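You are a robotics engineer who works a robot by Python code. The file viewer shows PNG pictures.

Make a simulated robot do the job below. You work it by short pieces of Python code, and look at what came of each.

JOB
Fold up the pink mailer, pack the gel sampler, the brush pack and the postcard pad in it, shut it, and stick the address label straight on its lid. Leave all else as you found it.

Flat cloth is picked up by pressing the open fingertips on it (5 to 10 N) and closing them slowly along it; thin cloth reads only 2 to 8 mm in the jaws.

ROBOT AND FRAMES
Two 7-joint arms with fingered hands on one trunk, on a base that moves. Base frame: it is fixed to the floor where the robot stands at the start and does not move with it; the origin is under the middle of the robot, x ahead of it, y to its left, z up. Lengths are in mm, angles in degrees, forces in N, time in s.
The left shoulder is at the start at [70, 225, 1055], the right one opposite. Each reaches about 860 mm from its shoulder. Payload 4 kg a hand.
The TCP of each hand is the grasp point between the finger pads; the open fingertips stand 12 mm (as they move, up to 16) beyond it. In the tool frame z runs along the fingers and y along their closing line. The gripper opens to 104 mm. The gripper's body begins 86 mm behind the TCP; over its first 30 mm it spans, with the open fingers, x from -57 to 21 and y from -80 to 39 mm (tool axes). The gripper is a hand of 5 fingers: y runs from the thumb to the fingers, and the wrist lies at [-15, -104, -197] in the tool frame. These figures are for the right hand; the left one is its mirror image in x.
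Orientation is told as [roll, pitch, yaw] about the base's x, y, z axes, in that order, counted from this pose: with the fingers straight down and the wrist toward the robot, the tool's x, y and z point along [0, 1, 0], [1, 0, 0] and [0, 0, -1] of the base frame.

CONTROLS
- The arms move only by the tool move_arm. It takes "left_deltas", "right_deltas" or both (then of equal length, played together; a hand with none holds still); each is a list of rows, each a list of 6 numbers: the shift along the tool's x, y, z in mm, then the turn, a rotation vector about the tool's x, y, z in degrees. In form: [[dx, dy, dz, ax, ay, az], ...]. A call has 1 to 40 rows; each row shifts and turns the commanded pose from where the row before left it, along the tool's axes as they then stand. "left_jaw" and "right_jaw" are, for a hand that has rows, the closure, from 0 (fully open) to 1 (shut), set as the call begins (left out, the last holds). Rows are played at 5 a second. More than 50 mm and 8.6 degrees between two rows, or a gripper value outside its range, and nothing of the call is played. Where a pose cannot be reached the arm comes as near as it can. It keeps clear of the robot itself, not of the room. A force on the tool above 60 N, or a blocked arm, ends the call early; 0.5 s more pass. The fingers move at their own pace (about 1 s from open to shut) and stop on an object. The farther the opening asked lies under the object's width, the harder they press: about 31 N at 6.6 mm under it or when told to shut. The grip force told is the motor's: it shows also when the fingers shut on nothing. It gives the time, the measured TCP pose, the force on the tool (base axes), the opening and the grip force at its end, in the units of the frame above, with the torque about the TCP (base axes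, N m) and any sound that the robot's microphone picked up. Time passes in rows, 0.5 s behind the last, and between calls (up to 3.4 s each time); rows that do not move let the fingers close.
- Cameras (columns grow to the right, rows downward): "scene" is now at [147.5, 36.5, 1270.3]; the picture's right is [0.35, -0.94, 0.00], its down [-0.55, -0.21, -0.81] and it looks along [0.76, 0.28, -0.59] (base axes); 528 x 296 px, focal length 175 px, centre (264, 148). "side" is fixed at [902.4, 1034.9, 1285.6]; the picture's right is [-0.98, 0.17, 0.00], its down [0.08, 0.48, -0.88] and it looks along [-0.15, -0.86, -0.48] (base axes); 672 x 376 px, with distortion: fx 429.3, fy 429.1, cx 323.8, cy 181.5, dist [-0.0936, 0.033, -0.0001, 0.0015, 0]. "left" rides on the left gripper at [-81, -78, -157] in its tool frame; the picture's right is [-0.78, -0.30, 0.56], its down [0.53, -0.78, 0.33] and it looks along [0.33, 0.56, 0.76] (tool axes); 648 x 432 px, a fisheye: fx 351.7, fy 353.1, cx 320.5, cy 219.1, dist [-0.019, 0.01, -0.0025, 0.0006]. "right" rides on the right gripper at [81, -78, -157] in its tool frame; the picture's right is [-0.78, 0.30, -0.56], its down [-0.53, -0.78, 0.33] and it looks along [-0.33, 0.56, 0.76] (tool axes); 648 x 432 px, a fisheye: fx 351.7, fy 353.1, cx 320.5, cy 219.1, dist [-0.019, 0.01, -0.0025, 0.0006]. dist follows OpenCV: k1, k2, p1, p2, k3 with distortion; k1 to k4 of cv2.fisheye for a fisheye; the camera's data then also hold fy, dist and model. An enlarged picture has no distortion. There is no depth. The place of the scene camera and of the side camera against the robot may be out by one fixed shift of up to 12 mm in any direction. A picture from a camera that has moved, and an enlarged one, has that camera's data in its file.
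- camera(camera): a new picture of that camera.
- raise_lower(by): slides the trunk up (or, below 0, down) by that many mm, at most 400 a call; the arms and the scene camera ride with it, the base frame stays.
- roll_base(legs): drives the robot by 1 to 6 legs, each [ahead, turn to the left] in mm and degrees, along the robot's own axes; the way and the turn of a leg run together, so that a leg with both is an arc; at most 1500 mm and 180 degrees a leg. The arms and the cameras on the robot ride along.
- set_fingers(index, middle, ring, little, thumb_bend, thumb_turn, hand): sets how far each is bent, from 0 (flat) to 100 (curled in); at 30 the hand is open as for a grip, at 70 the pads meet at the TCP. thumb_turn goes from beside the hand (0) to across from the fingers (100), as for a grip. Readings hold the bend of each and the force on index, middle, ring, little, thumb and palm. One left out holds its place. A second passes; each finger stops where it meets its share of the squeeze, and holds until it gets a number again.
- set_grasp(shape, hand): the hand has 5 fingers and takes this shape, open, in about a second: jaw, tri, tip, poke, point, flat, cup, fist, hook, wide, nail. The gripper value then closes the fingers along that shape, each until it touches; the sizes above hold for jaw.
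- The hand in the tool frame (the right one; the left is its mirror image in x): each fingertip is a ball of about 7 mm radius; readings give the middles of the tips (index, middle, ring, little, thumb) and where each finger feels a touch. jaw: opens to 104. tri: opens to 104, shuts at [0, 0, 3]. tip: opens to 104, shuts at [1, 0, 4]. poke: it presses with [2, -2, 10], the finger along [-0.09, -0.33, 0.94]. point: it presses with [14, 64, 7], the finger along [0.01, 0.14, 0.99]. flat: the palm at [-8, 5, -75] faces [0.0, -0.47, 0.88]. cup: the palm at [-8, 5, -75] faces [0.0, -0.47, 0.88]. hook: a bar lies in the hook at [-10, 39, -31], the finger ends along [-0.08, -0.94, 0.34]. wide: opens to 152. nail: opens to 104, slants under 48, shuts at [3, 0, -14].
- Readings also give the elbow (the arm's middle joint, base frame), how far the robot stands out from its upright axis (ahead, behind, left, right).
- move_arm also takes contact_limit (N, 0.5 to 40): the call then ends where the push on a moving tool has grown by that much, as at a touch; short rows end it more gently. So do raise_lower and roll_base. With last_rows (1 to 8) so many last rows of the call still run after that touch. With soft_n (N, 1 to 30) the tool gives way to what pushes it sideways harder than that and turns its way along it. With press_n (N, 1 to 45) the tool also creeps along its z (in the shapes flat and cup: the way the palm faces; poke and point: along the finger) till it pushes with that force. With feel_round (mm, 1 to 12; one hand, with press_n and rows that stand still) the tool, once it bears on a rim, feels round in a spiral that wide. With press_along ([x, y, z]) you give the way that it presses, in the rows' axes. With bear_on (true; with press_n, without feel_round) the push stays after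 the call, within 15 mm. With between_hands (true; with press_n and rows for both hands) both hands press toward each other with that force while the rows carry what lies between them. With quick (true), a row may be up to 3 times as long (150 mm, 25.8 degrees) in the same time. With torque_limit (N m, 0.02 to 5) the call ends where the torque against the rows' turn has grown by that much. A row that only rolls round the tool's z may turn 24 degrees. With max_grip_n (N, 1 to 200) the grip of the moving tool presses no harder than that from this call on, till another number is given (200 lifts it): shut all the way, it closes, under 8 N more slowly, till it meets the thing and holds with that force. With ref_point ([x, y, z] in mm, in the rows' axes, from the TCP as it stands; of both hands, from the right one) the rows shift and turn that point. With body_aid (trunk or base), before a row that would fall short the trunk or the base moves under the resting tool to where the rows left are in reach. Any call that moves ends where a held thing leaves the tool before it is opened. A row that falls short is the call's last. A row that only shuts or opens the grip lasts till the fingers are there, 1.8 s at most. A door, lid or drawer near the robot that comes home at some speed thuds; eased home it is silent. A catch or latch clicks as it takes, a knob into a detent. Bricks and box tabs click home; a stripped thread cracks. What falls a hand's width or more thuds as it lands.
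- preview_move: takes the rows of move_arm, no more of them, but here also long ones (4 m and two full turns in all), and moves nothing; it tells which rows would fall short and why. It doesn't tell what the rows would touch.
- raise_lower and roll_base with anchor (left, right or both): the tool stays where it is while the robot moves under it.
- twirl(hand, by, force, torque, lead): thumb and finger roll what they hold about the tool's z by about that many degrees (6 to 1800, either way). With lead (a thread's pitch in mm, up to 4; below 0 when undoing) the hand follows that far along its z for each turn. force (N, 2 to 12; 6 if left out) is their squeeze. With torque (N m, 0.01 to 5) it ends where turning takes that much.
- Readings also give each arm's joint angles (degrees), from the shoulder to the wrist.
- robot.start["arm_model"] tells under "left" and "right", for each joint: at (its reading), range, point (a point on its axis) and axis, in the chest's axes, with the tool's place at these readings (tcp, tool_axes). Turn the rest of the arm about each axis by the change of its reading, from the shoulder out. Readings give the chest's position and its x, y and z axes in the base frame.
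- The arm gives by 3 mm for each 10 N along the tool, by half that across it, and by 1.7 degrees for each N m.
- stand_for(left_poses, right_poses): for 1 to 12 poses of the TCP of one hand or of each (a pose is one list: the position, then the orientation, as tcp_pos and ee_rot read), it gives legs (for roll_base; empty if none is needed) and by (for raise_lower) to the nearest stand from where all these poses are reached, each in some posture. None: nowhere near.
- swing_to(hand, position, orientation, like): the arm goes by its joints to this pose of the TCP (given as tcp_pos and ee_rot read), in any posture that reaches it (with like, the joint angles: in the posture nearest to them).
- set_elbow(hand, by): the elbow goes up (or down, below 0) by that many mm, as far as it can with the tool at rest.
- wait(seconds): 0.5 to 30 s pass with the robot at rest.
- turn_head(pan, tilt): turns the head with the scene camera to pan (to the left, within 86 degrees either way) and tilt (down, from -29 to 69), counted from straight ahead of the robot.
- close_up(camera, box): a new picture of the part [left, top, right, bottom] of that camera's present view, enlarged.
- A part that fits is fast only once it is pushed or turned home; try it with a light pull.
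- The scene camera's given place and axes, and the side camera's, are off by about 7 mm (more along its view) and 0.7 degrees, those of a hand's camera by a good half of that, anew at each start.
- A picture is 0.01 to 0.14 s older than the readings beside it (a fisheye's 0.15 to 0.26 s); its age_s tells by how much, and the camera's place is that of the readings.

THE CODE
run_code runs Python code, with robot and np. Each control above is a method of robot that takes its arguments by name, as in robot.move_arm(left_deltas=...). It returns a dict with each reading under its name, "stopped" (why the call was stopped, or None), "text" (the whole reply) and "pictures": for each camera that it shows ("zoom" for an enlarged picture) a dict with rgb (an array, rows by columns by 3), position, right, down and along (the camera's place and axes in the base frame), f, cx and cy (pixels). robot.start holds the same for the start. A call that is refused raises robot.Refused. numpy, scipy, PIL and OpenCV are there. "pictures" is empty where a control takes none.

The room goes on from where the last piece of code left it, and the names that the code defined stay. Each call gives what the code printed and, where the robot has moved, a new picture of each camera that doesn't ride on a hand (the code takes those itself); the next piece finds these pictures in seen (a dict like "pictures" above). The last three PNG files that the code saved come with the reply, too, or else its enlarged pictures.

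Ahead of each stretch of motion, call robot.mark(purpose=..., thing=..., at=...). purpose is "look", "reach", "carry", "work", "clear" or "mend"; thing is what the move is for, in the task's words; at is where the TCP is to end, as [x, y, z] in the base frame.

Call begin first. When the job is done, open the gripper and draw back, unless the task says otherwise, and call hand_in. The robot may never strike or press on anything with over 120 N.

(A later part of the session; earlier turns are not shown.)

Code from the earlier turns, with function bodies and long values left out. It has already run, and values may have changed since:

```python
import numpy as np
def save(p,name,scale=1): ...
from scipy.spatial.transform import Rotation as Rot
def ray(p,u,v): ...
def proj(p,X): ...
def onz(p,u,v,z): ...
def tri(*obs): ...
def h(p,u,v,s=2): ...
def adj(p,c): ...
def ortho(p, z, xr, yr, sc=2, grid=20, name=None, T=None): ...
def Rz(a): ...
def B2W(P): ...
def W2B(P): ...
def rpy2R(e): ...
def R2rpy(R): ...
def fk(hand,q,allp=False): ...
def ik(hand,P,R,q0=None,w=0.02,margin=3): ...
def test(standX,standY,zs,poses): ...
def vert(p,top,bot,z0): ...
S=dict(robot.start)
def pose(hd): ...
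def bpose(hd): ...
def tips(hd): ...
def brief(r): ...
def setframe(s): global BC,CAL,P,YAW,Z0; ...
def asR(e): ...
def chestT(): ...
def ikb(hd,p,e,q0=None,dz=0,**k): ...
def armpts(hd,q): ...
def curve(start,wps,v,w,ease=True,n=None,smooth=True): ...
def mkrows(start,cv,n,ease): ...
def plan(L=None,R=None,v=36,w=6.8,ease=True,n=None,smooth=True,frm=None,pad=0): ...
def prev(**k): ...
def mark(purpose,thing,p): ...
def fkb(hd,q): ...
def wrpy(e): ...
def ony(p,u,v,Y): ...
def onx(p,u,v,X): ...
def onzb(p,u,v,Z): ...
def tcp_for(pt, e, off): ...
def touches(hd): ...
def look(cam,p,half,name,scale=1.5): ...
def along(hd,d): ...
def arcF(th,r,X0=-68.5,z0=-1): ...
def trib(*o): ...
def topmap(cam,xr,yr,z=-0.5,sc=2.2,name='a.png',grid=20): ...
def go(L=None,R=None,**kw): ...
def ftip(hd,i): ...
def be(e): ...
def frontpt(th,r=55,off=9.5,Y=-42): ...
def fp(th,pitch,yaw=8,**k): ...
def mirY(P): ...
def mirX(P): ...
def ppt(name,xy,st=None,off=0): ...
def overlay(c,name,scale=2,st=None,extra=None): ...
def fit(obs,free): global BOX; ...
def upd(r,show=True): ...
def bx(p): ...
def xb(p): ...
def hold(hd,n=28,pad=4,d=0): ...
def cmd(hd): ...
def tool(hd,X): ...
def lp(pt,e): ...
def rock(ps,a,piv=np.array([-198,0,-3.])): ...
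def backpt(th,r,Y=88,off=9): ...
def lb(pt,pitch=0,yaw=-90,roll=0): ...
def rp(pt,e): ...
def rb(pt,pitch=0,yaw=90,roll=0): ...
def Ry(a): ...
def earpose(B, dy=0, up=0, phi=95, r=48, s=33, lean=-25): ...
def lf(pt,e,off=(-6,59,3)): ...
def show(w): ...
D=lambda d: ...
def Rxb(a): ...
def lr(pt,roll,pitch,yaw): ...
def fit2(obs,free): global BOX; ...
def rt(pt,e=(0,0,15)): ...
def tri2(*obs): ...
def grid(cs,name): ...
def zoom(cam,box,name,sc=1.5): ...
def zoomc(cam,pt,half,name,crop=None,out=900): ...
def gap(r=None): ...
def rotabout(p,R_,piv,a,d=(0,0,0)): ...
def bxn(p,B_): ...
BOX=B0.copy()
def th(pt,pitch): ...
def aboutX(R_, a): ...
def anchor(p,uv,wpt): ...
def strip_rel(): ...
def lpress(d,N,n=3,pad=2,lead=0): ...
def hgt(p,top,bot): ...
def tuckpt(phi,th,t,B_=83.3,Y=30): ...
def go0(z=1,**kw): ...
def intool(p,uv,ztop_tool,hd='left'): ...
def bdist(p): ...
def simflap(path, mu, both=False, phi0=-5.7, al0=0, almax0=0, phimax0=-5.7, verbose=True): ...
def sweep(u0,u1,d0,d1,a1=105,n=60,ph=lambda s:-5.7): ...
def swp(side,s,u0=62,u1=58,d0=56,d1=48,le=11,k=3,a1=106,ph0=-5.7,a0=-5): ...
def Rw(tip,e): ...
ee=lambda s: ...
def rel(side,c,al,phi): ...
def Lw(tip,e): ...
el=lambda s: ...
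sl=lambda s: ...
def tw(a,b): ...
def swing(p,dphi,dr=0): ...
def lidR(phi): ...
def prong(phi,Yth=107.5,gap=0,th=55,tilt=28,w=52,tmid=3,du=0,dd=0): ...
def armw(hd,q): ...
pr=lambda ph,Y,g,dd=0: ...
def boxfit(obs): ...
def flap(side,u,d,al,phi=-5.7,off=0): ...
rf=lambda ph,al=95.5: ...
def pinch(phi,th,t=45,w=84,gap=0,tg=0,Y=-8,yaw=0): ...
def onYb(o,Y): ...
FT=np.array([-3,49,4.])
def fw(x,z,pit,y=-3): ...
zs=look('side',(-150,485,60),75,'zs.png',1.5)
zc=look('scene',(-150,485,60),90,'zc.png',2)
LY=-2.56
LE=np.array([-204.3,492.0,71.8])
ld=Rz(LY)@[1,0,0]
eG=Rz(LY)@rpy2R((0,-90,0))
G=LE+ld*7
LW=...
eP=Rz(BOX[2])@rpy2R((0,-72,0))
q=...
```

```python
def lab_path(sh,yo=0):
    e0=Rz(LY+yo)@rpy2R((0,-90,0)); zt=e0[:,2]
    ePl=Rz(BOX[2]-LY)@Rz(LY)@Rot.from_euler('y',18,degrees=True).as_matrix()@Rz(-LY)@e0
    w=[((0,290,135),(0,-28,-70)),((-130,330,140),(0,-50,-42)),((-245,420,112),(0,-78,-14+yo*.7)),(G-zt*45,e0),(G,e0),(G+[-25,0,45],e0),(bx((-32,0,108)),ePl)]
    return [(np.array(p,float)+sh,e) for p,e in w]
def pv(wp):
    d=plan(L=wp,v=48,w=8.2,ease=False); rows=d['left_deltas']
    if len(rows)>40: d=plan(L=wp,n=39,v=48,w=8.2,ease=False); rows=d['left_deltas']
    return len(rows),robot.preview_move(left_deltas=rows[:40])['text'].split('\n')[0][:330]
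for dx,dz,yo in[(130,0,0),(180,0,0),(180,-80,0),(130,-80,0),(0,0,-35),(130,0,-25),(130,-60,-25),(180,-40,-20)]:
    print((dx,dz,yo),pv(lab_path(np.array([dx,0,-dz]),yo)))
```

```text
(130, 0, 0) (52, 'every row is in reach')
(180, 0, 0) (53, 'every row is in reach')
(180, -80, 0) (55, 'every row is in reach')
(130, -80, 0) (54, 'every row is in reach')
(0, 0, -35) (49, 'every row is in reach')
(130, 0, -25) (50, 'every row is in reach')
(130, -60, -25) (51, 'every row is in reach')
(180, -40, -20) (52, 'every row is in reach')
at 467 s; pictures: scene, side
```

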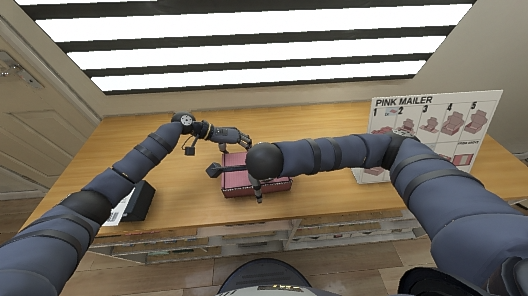

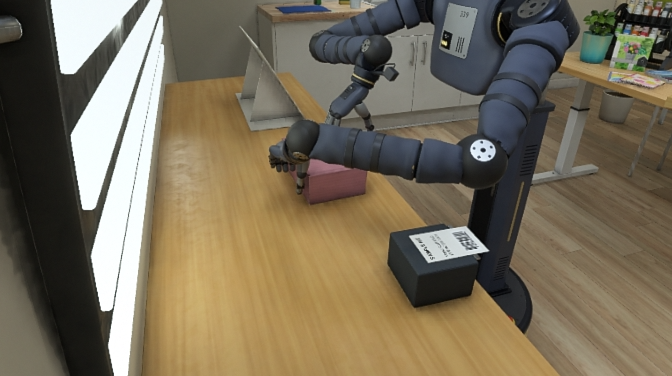

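```python
def longrows(hd,wp):
    p,Rr=bpose(hd); rows=[]
    for q,e in wp:
        Rn=asR(e); rows.append(list(np.round(Rr.T@(np.array(q,float)-p),2))+list(np.round(np.degrees(Rot.from_matrix(Rr.T@Rn).as_rotvec()),2))); p,Rr=np.array(q,float),Rn
    return [[float(a) for a in r] for r in rows]
def pv(wp,hd='left'): return robot.preview_move(**{hd+'_deltas':longrows(hd,wp)})['text'].split('\n')[0][:300]
for dx,dz,yo in[(130,0,0),(180,0,0),(180,-80,0),(130,-80,0),(0,0,-35),(0,0,-45),(130,0,-25),(130,-60,-25),(180,-40,-20),(180,0,-12)]:
    print((dx,dz,yo),pv(lab_path(np.array([dx,0,-dz]),yo)))
```

```text
(130, 0, 0) left hand would fall short: row 7 (row 7: the arm would meet the robot's body; short by 208.0 mm and 9.0 degrees; the last pose is in reach with the trunk moved by 50.0 mm; with body_aid the robot looks for a place from which the rows are in reach)
(180, 0, 0) left hand would fall short: row 7 (row 7: the arm would meet the robot's body; short by 198.0 mm and 9.0 degrees; the last pose is in reach with the trunk moved by 100.0 mm; with body_aid the robot looks for a place from which the rows are in reach)
(180, -80, 0) left hand would fall short: row 7 (row 7: the arm would meet the robot's body; short by 192.0 mm and 8.0 degrees; the last pose is in reach with the trunk moved by 150.0 mm; with body_aid the robot looks for a place from which the rows are in reach)
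(130, -80, 0) left hand would fall short: row 7 (row 7: the arm would meet the robot's body; short by 191.0 mm and 8.0 degrees; the last pose is in reach with the trunk moved by 150.0 mm; with body_aid the robot looks for a place from which the rows are in reach)
(0, 0, -35) every row is in reach
(0, 0, -45) every row is in reach
(130, 0, -25) left hand would fall short: row 7 (row 7: the arm would meet the robot's body; short by 7.0 mm and 0.0 degrees; another posture of the arm reaches the last pose; with body_aid the robot looks for a place from which the rows are in reach)
(130, -60, -25) left hand would fall short: row 7 (row 7: the arm would meet the robot's body; short by 8.0 mm and 0.0 degrees; another posture of the arm reaches the last pose; with body_aid the robot looks for a place from which the rows are in reach)
(180, -40, -20) left hand would fall short: row 7 (row 7: the arm would meet the robot's body; short by 51.0 mm and 2.0 degrees; another posture of the arm reaches the last pose; with body_aid the robot looks for a place from which the rows are in reach)
(180, 0, -12) left hand would fall short: row 7 (row 7: the arm would meet the robot's body; short by 99.0 mm and 4.0 degrees; the last pose is in reach with the trunk moved by 50.0 mm; with body_aid the robot looks for a place from which the rows are in reach)
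at 467 s; pictures: scene, side
```

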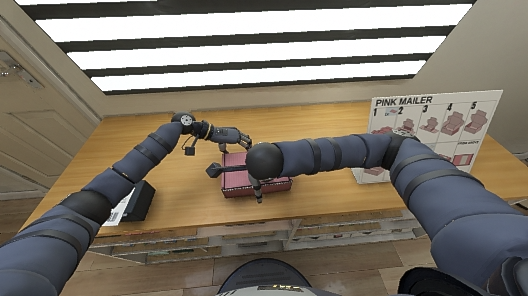

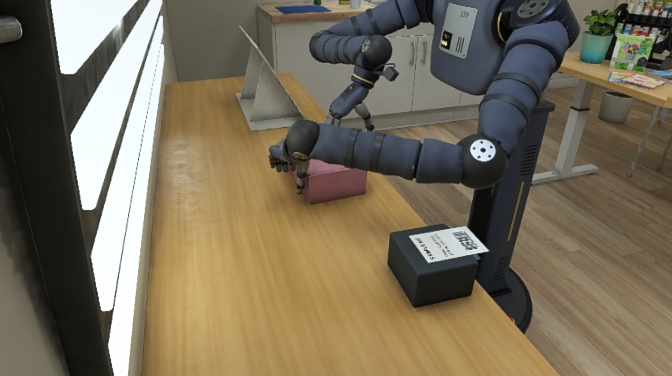

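```python
mark('clear','lid of the mailer',fw(-22,108,12,-10)[0])
p,Rr=bpose('right')
r=go(R=[(p+[0,0,10],Rr),(p+[4,-6,32],Rr)],n=5,frm={'right':cmd('right')})
zc=look('scene',bx((-20,0,70)),120,'zc.png',2)
z3=look('right',bx((0,0,70)),130,'z3.png',1.5)
zb=look('left',bx((0,70,60)),100,'zb.png',1.5)
```

```text
t 468.6 stopped: None {}
  L [ 39.  122.9  41.5] [ -0.2 -14.9 -87.7] F [0.5 0.6 0.7] w 61.2 ff [0.0, 0.0, 0.0, 0.0, 0.1, 0.0] q [ 46  30 -51  79  95 -64 -62]
  R [-126.4   53.2  123.4] [ 0.1 12.2  2.8] F [-0.5 -0.7 -0.3] w 83.6 ff [0.0, 0.1, 0.0, 0.0, 0.0, 0.0] q [  70   23  -83  127   49 -103   93]
  >> ["right joints allow a turn about the tool's z of: [80.0, -250.0]"]
zc.png (296, 528, 3) 723.6
z3.png (648, 648, 3) 502.9
zb.png (648, 648, 3) 209.2
at 469 s; pictures: scene, side, zc.png, z3.png, zb.png
```

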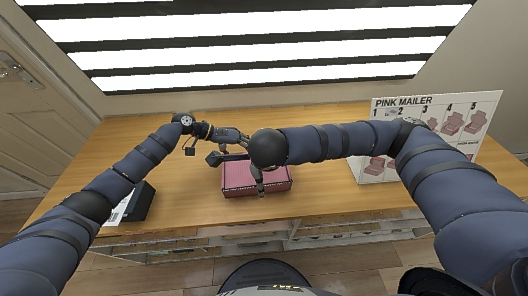

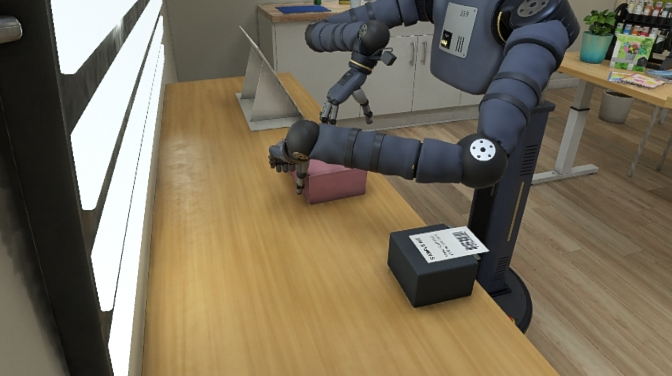

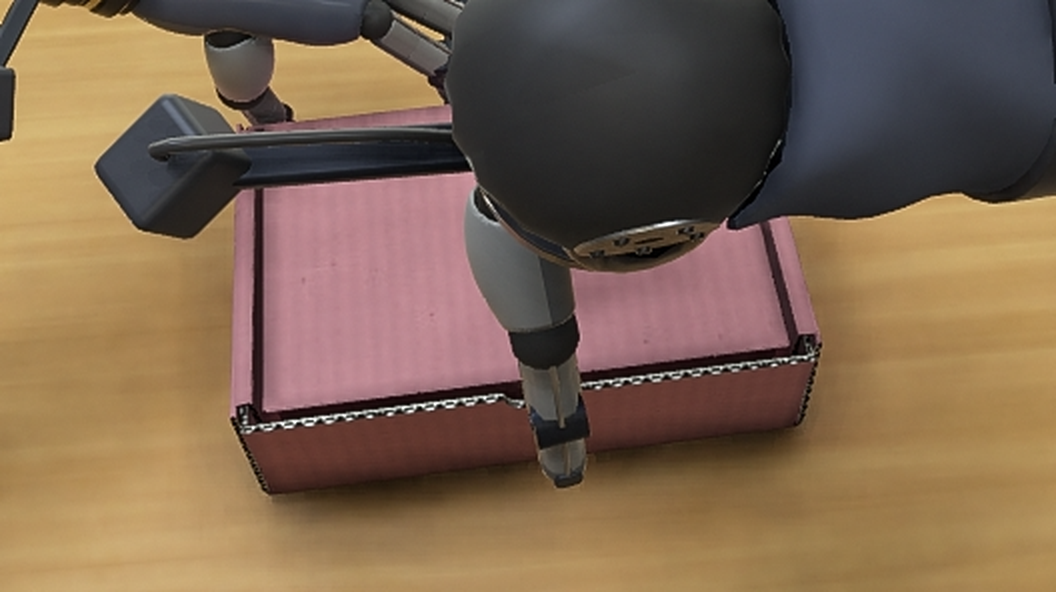

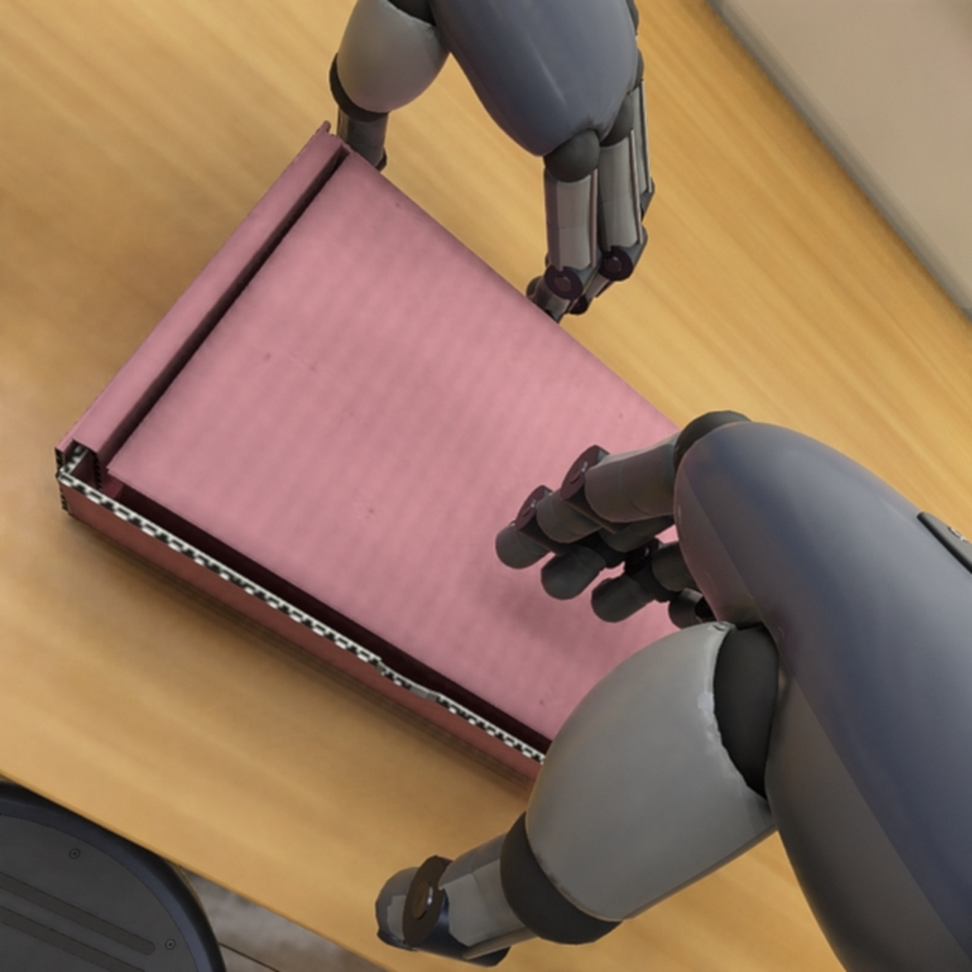

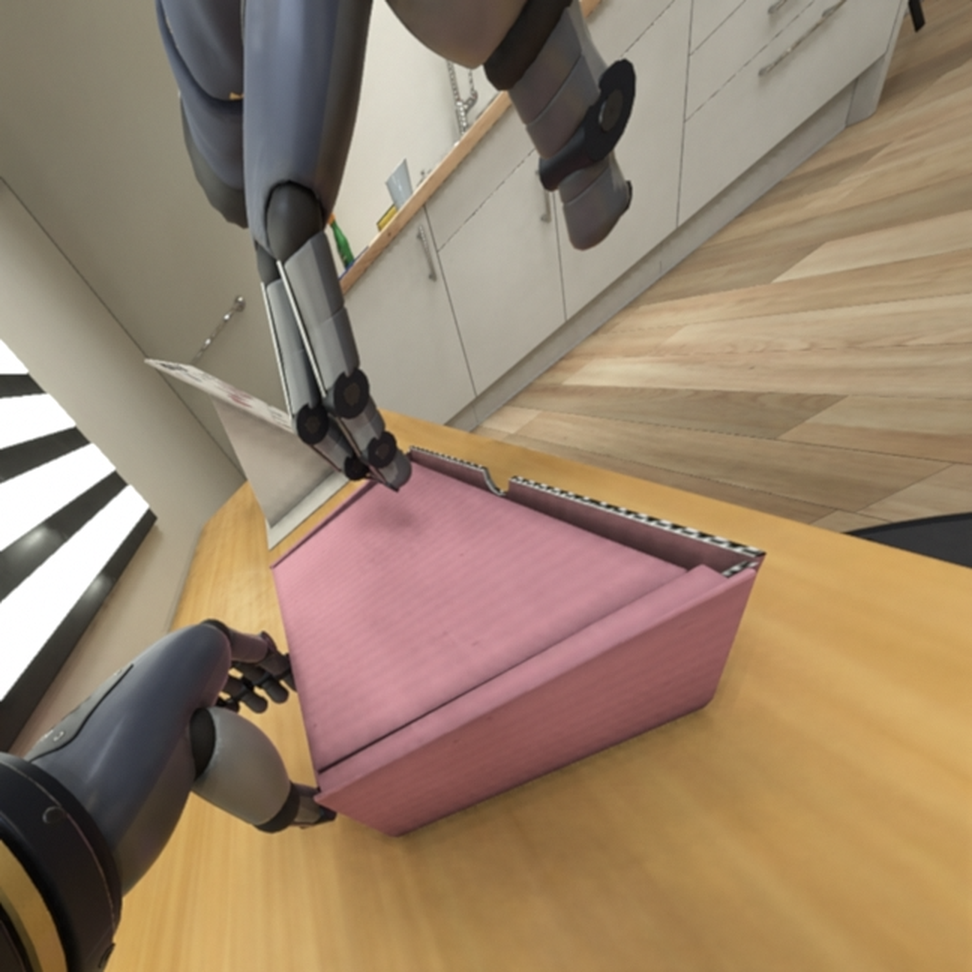

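```python
YO=-36; eG=Rz(LY+YO)@rpy2R((0,-90,0)); lb_=Rz(LY)@[0,1,0]
TH=LE+ld*10.5+lb_*12          # where the thumb's ball is to lie under the label
G=TH-eG[:,2]*3.5+[0,0,0.5]
LW=[(bx((112,85,52)),be((0,-15,-91))),(bx((105,160,105)),be((0,-18,-88))),((-20,300,140),(0,-32,-72)),((-150,400,150),(0,-58,-52)),((-250,510,112),(0,-83,-41)),(G-eG[:,2]*48+[0,0,1],eG)]
eT=(0,5,55)
RW=[Rw((20,-60,130),(0,8,30)),Rw((45,-85,125),eT)]
print(pv(LW+[(G,eG)]))
q=None
for p,e in LW+[(G,eG)]:
    q,e1,e2=ikb('left',np.array(p,float),e,q0=q); a=armw('left',q); print(q.round(0),round(e1,1),'elbow',a[3].round(0),'wrist',a[5].round(0),'cam',(np.array(p)+asR(e)@[-81,-78,-157]).round(0),'thumb',(np.array(p)+asR(e)@[0,-55,-30]).round(0))
zc=look('scene',(-250,650,0),330,'zc.png',2)
```

```text
every row is in reach
[ 47.  31. -49.  76.  98. -68. -66.] 0.0 elbow [-213.  449.  208.] wrist [ 63. 305. 216.] cam [-32. 266. 183.] thumb [ 51. 214.  67.]
[ 46.  42. -43.  83. 106. -71. -65.] 0.0 elbow [-244.  503.  228.] wrist [ 43. 389. 260.] cam [-49. 343. 230.] thumb [ 37. 289. 117.]
[ 18.  60. -21. 100. 123. -58. -70.] 0.0 elbow [-364.  574.  236.] wrist [-65. 488. 252.] cam [-143.  417.  232.] thumb [-39. 359. 136.]
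[-31.  31.  37. 109. 135. -71. -85.] 0.0 elbow [-564.  471.  147.] wrist [-275.  585.  166.] cam [-321.  488.  167.] thumb [-184.  443.  119.]
[ -29.   19.   50.   80.  154.  -99. -100.] 0.0 elbow [-572.  416.  120.] wrist [-398.  658.   32.] cam [-428.  557.   54.] thumb [-278.  534.   61.]
[ -19.   22.   47.   61.  155. -108. -105.] 0.0 elbow [-520.  430.  105.] wrist [-378.  670.  -31.] cam [-407.  570.   -5.] thumb [-257.  554.   18.]
[ -16.   19.   45.   66.  152. -103. -107.] 0.0 elbow [-509.  412.   95.] wrist [-341.  640.  -32.] cam [-369.  540.   -6.] thumb [-219.  524.   17.]
zc.png (296, 528, 3) 476.4
at 469 s; pictures: scene, side, zc.png
```

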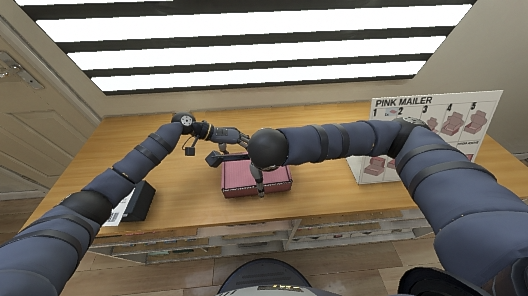

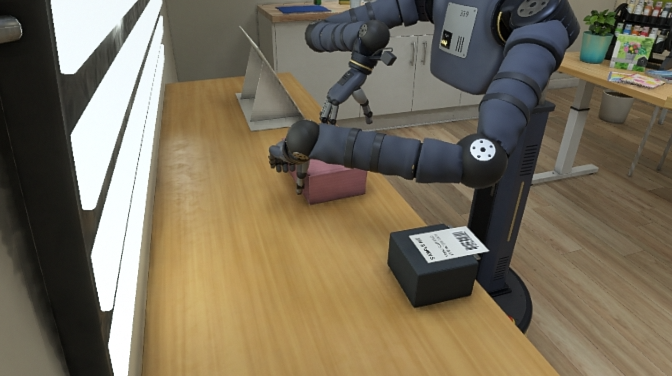

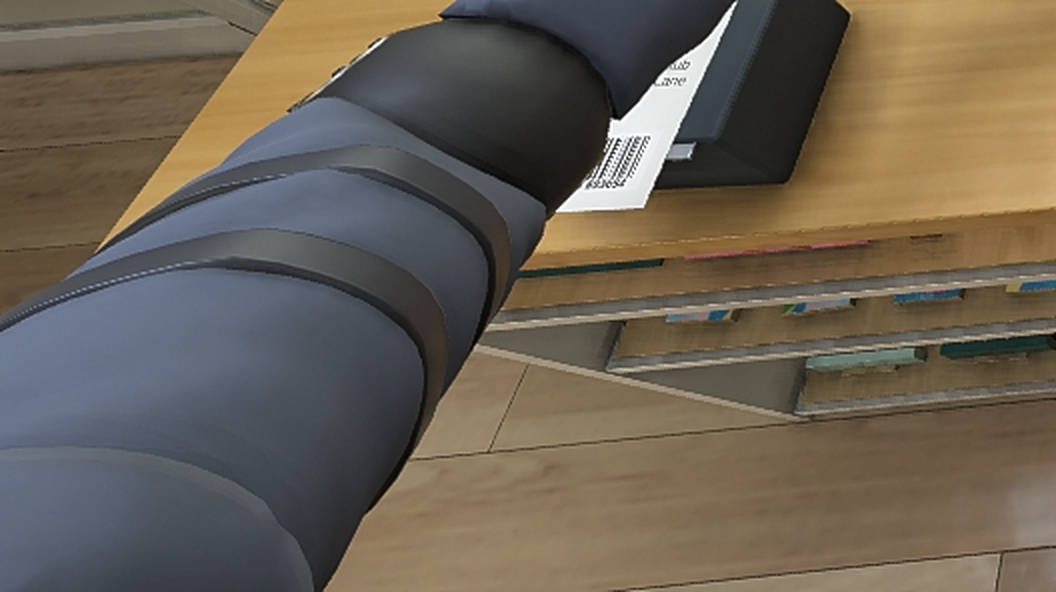

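```python
for yo in(-30,-33): print(yo,pv(lab_path(np.zeros(3),yo)))
YO=-35; eG=Rz(LY+YO)@rpy2R((0,-90,0)); G=TH-eG[:,2]*3.5+[0,0,0.5]
LW=[(bx((112,85,52)),be((0,-15,-91))),(bx((105,160,105)),be((0,-18,-88))),((-20,300,140),(0,-32,-72)),((-150,400,152),(0,-58,-52)),((-254,508,120),(0,-83,-40)),(G-eG[:,2]*48+[0,0,1],eG)]
dl=plan(L=LW,n=21)['left_deltas']; dr=plan(R=RW,n=11)['right_deltas']; dr=[[0]*6]*3+dr; dr+=[[0]*6]*(len(dl)-len(dr))
mark('reach','address label',G)
r=robot.move_arm(left_deltas=dl,right_deltas=dr,left_jaw=0.66); upd(r)
print(tips('left').round(1),G.round(1),W2B(S['left_elbow']).round(0))
zs=look('side',(-200,500,65),80,'zs.png',1.5)
zc=look('scene',(-190,500,65),90,'zc.png',2)
zb=look('left',(-200,495,70),75,'zb.png',1.5)
```

```text
-30 every row is in reach
-33 every row is in reach
t 473.3 stopped: None {}
  L [-233.8  535.5   72.1] [155.6 -89.6 166.6] F [ 0.1 -0.1 -0.4] w 33.6 ff [0.1, 0.0, 0.0, 0.0, 0.0, 0.1] q [ -19   21   48   61  155 -108 -106]
  R [-24.6 -82.4 129.8] [-0.1  5.  58. ] F [-0.4  0.6  0.7] w 83.6 ff [0.1, 0.0, 0.0, 0.0, 0.1, 0.1] q [ 72  54 -79 114  79 -59   0]
[[-234.2  527.5   96.6]
 [-224.   541.    97.5]
 [-217.   557.9   97.7]
 [-217.7  575.9   99.5]
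 [-231.5  533.6   45.6]] [-196.   505.7   72.3] [-523.  428.  102.]
zs.png (378, 672, 3) 1796.9
zc.png (296, 528, 3) 1147.2
zb.png (648, 648, 3) 814.4
at 473 s; pictures: scene, side, zs.png, zc.png, zb.png
```

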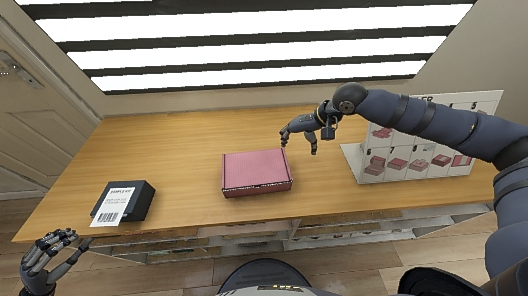

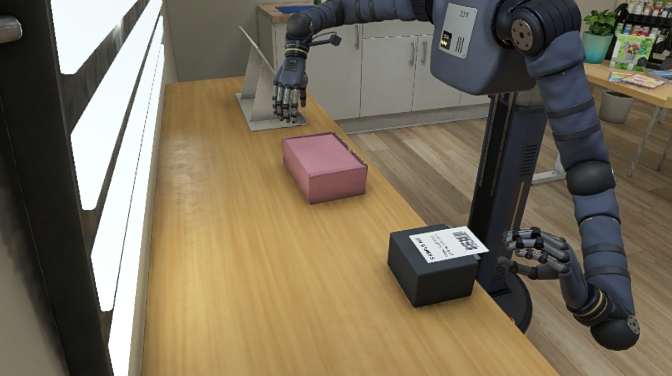

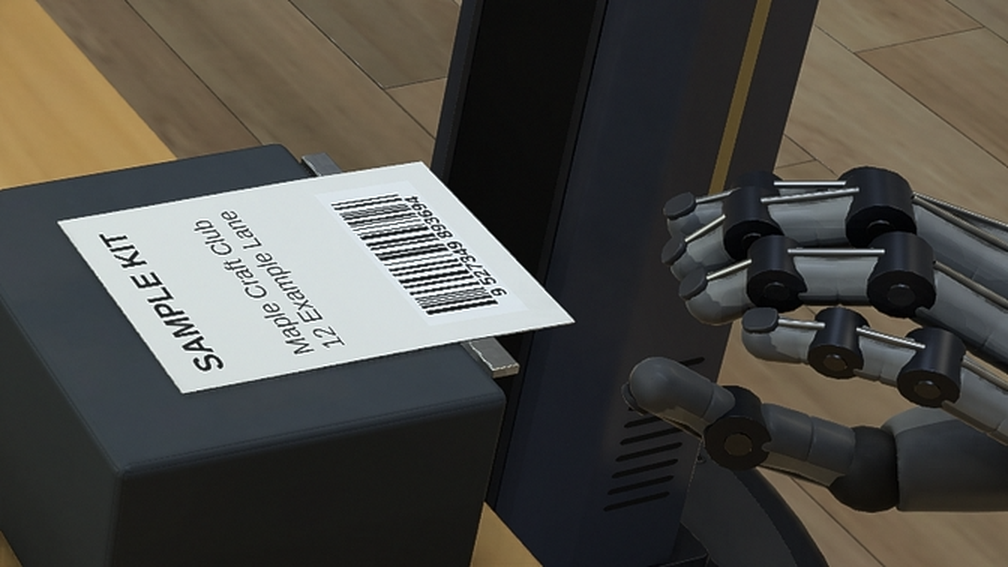

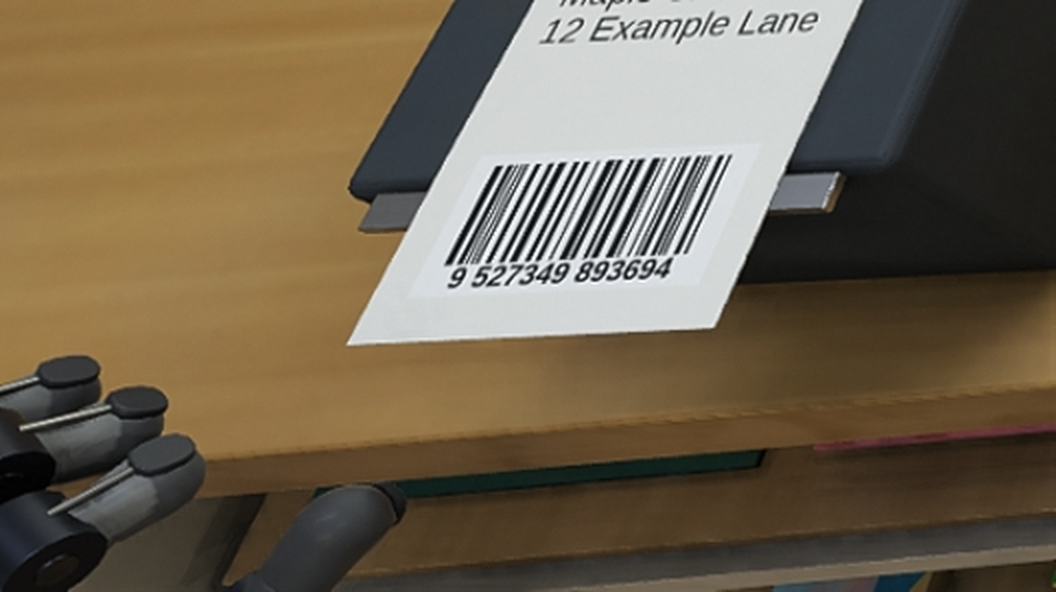

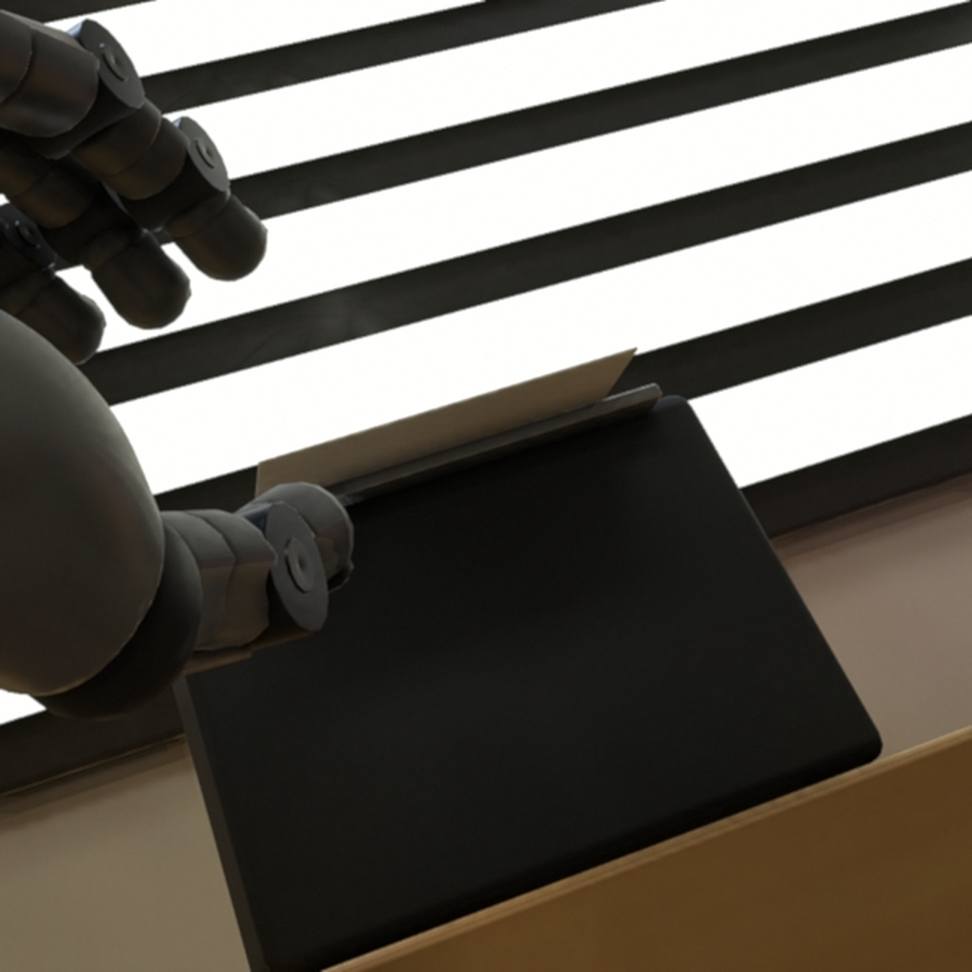

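```python
f1=lambda t:(t[0].round(1),t[1])
print('FL',f1(tri2(h(zs,575,321,1.5),h(zc,346,345,2),h(zb,258,463,1.5))),f1(tri2(h(zs,575,321,1.5),h(zb,258,463,1.5))))
print('FR',f1(tri2(h(zs,420,162,1.5),h(zc,715,327,2),h(zb,636,349,1.5))),f1(tri2(h(zs,420,162,1.5),h(zb,636,349,1.5))))
print('thumb',f1(tri2(h(zs,656,384,1.5),h(zc,359,522,2),h(zb,304,531,1.5))),f1(tri2(h(zs,656,384,1.5),h(zb,304,531,1.5))),tips('left')[4].round(1))
print('index',f1(tri2(h(zc,163,477,2),h(zb,226,240,1.5))),tips('left')[0].round(1))
print('plate R front',f1(tri2(h(zs,322,152,1.5),h(zc,823,208,2),h(zb,657,385,1.5))))
z1=look('scene',(-62,-560,70),70,'z1.png',2)
z2=look('scene',(-62,-470,70),70,'z2.png',2)
```

```text
FL (array([-201.1,  528.2,   71.2]), [2.4, 1.9, 1.2]) (array([-204.6,  527.8,   69.5]), [0.6, 0.6])
FR (array([-203.5,  453.4,   71.2]), [2.0, 1.7, 0.6]) (array([-205.3,  453.9,   70.7]), [0.8, 0.8])
thumb (array([-229.8,  530.7,   46.8]), [2.8, 2.7, 1.4]) (array([-233.2,  531.1,   45.9]), [1.1, 1.1]) [-231.5  533.6   45.6]
index (array([-230.4,  525.5,   98.1]), [0.3, 0.3]) [-234.2  527.5   96.6]
plate R front (array([-180. ,  440.4,   71.3]), [1.5, 1.4, 0.5])
z1.png (296, 528, 3) 1809.1
z2.png (296, 528, 3) 1679.9
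at 473 s; pictures: z1.png, z2.png
```

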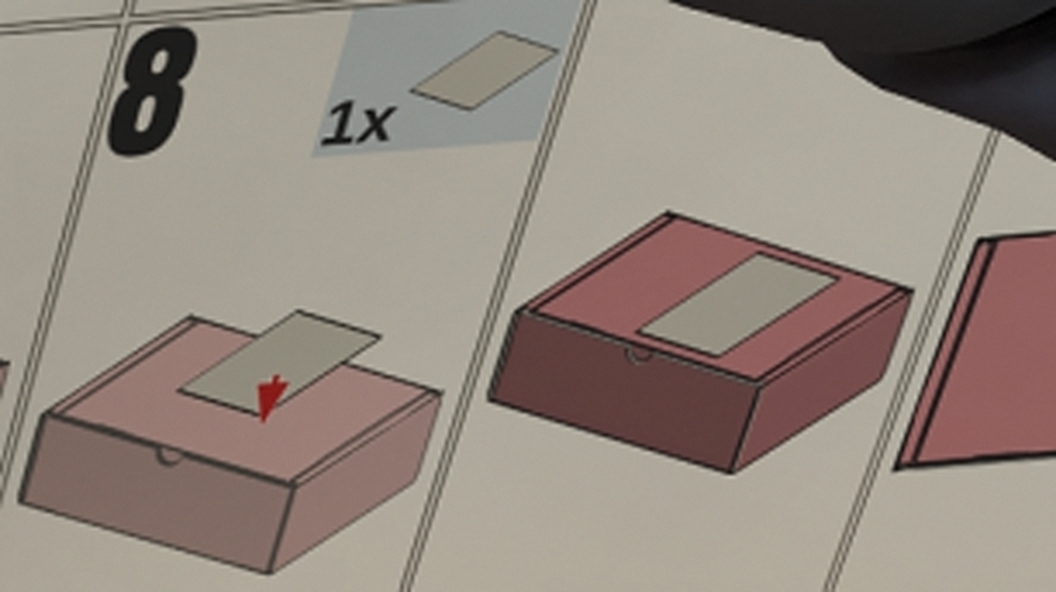

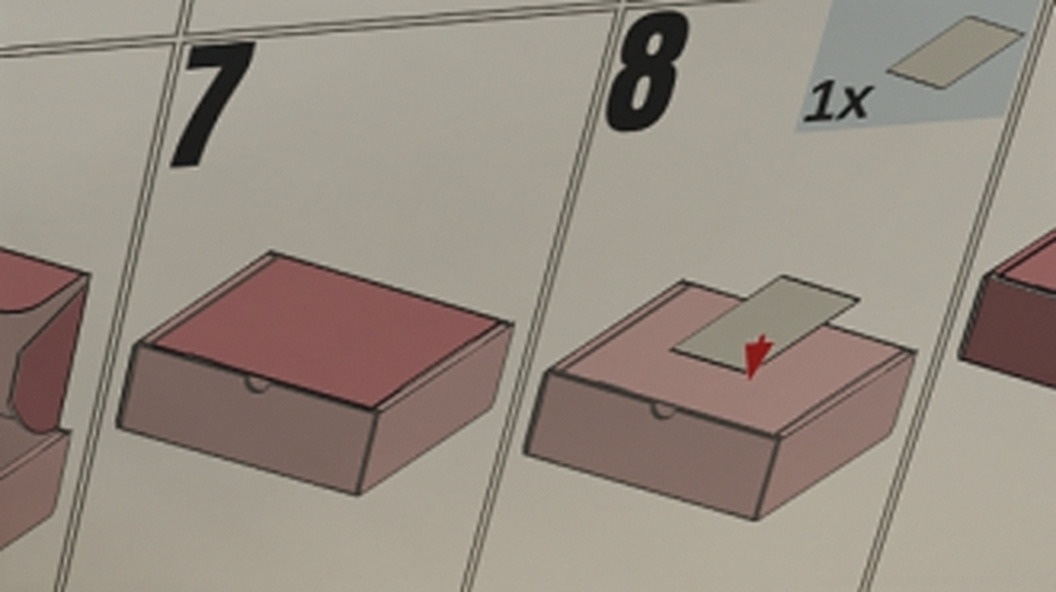

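```python
z1=look('scene',(-62,-650,70),80,'z1.png',2)
```

```text
z1.png (296, 528, 3) 1713.2
at 473 s; pictures: z1.png
```

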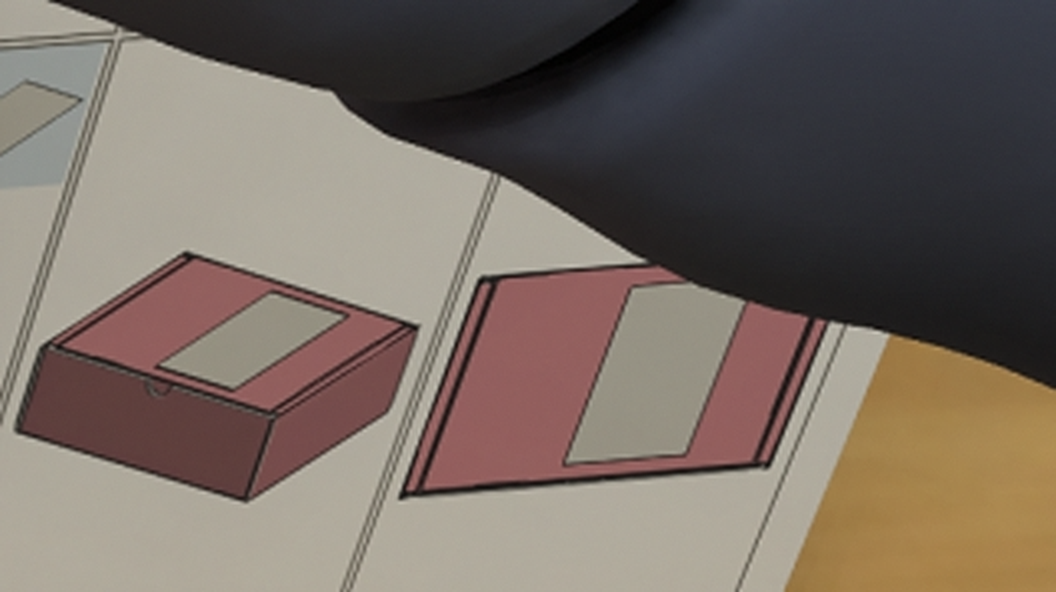

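```python
LE=np.array([-203.7,493.5,70.3]); TH=LE+ld*12.3+lb_*12; G=TH-eG[:,2]*3+[0,0,0.7]
mark('reach','address label',G)
r=go(L=[(G,eG)],n=4)
print(tips('left').round(1),G.round(1))
zs=look('side',(-195,500,65),60,'zs.png',1.5)
zc=look('scene',(-190,500,70),70,'zc.png',2)
zb=look('left',(-195,500,68),55,'zb.png',1.5)
```

```text
t 474.4 stopped: None {}
  L [-193.7  505.5   69.5] [-32.  -89.7  -5.4] F [0.1 0.6 0.3] w 33.6 ff [0.0, 0.0, 0.1, 0.0, 0.1, 0.1] q [ -17   19   44   66  152 -101 -108]
  R [-24.7 -82.5 129.9] [-0.1  5.  58. ] F [0.7 0.4 0. ] w 83.6 ff [0.0, 0.0, 0.0, 0.0, 0.1, 0.0] q [ 72  54 -79 114  80 -59   0]
  >> ["left joints allow a turn about the tool's z of: [60.0, -120.0]"]
[[-193.7  497.4   94. ]
 [-183.7  511.    94.8]
 [-176.7  528.    94.9]
 [-177.6  546.    96.8]
 [-191.7  503.6   43. ]] [-193.3  506.8   71. ]
zs.png (378, 672, 3) 2391.4
zc.png (296, 528, 3) 1465.7
zb.png (648, 648, 3) 991.4
at 474 s; pictures: scene, side, zs.png, zc.png, zb.png
```

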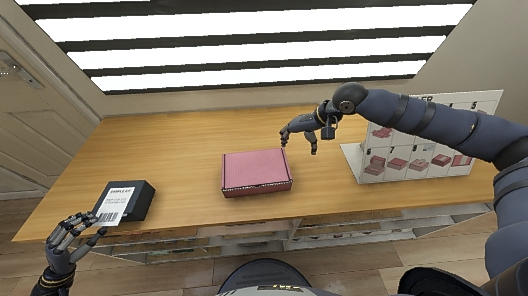

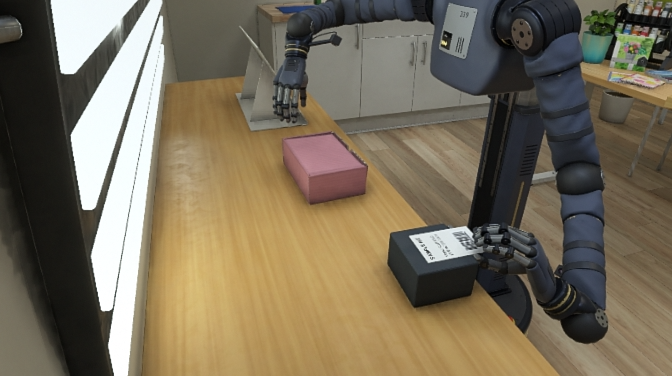

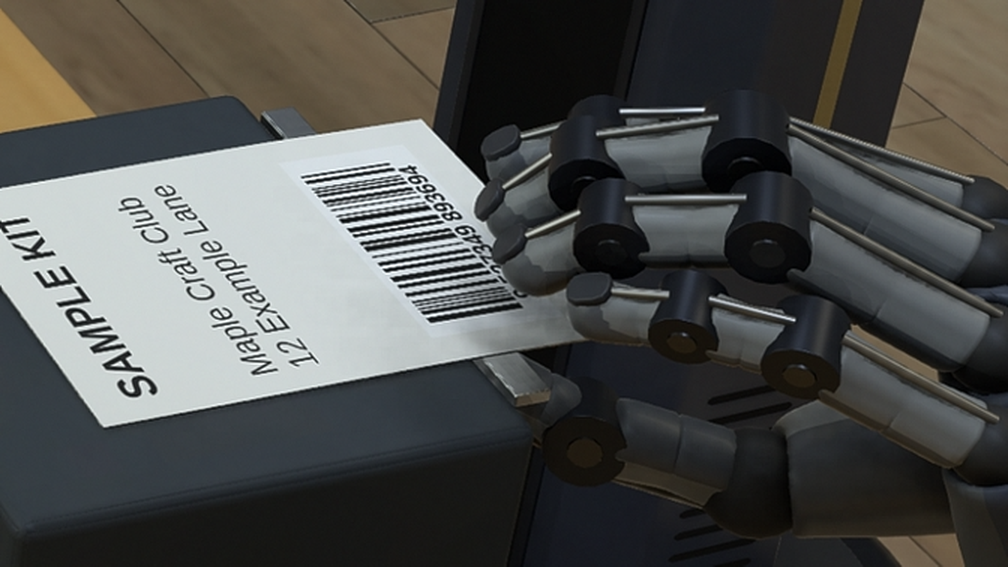

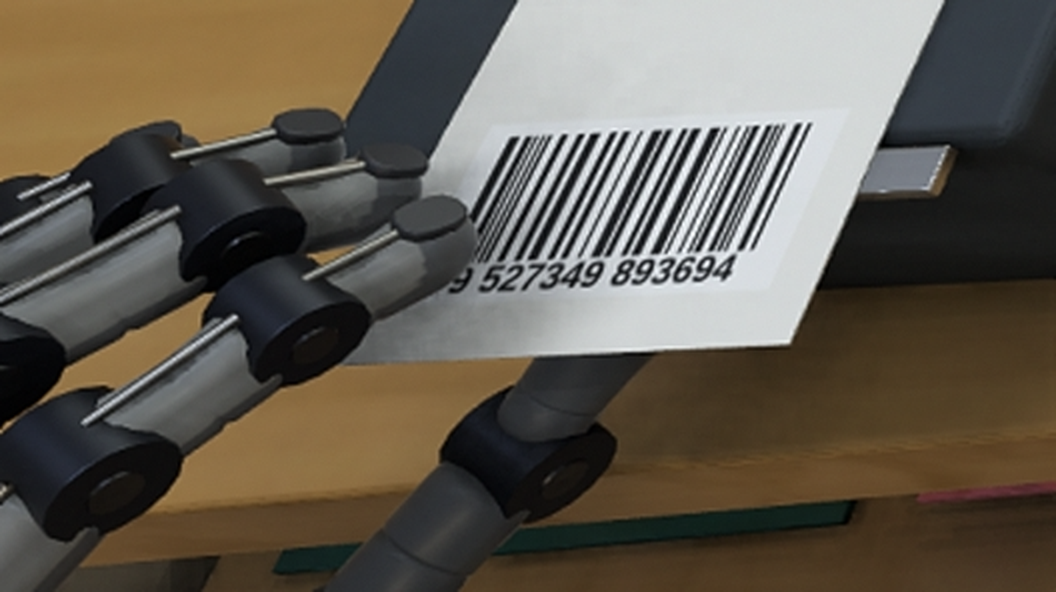

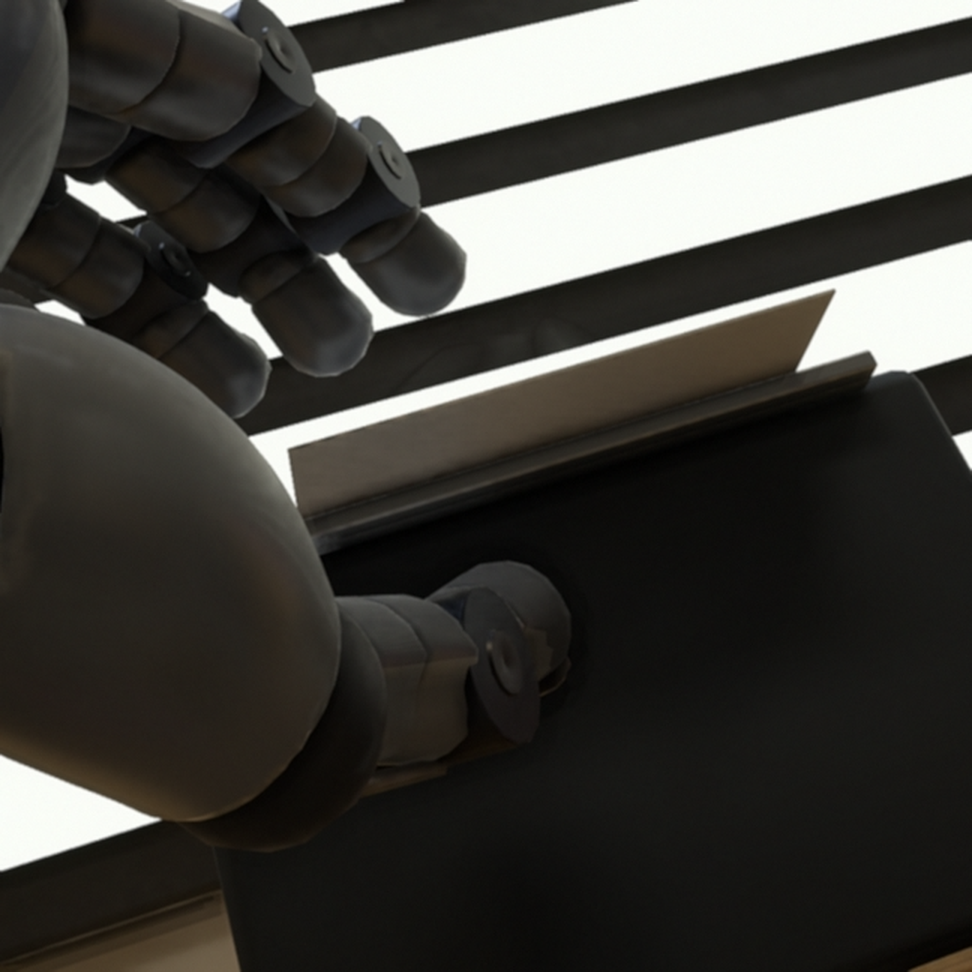

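```python
p,Rr=bpose('left')
r=go(L=[(p+[0,0,1.3],Rr)],n=1,pad=3,left_jaw=1.0,max_grip_n=12)
print(np.round(S['left_fingertips'],1).tolist(),S.get('left_touch'),S['left_grasp_force'])
zs=look('side',(-165,495,68),75,'zs.png',1.5)
zc=look('scene',(-160,495,70),90,'zc.png',2)
zb=look('left',(-195,500,68),55,'zb.png',1.5)
```

```text
t 475.6 stopped: None {}
  L [-193.7  507.    70.4] [-35.2 -89.9  -2.1] F [0.5 1.3 1.3] w 0.4 ff [1.5, 0.0, 0.0, 0.0, 0.1, 0.1] q [ -17   19   44   67  152 -101 -107]
  R [-24.8 -82.6 130. ] [-0.1  4.9 58. ] F [ 0.3 -0.2  0.4] w 83.6 ff [0.0, 0.0, 0.1, 0.0, 0.0, 0.0] q [ 72  54 -79 114  79 -59   0]
  >> ["left joints allow a turn about the tool's z of: [60.0, -120.0]"]
[[-5.4, 6.0, 4.3], [12.2, 9.3, 3.3], [27.9, 9.3, 0.3], [42.8, 12.7, -11.9], [0.0, -10.5, 2.8]] [[-6.7, 1.6, 4.9], None, None, None, None] 0.1
zs.png (378, 672, 3) 1890.7
zc.png (296, 528, 3) 1149.8
zb.png (648, 648, 3) 986.0
at 476 s; pictures: scene, side, zs.png, zc.png, zb.png
```

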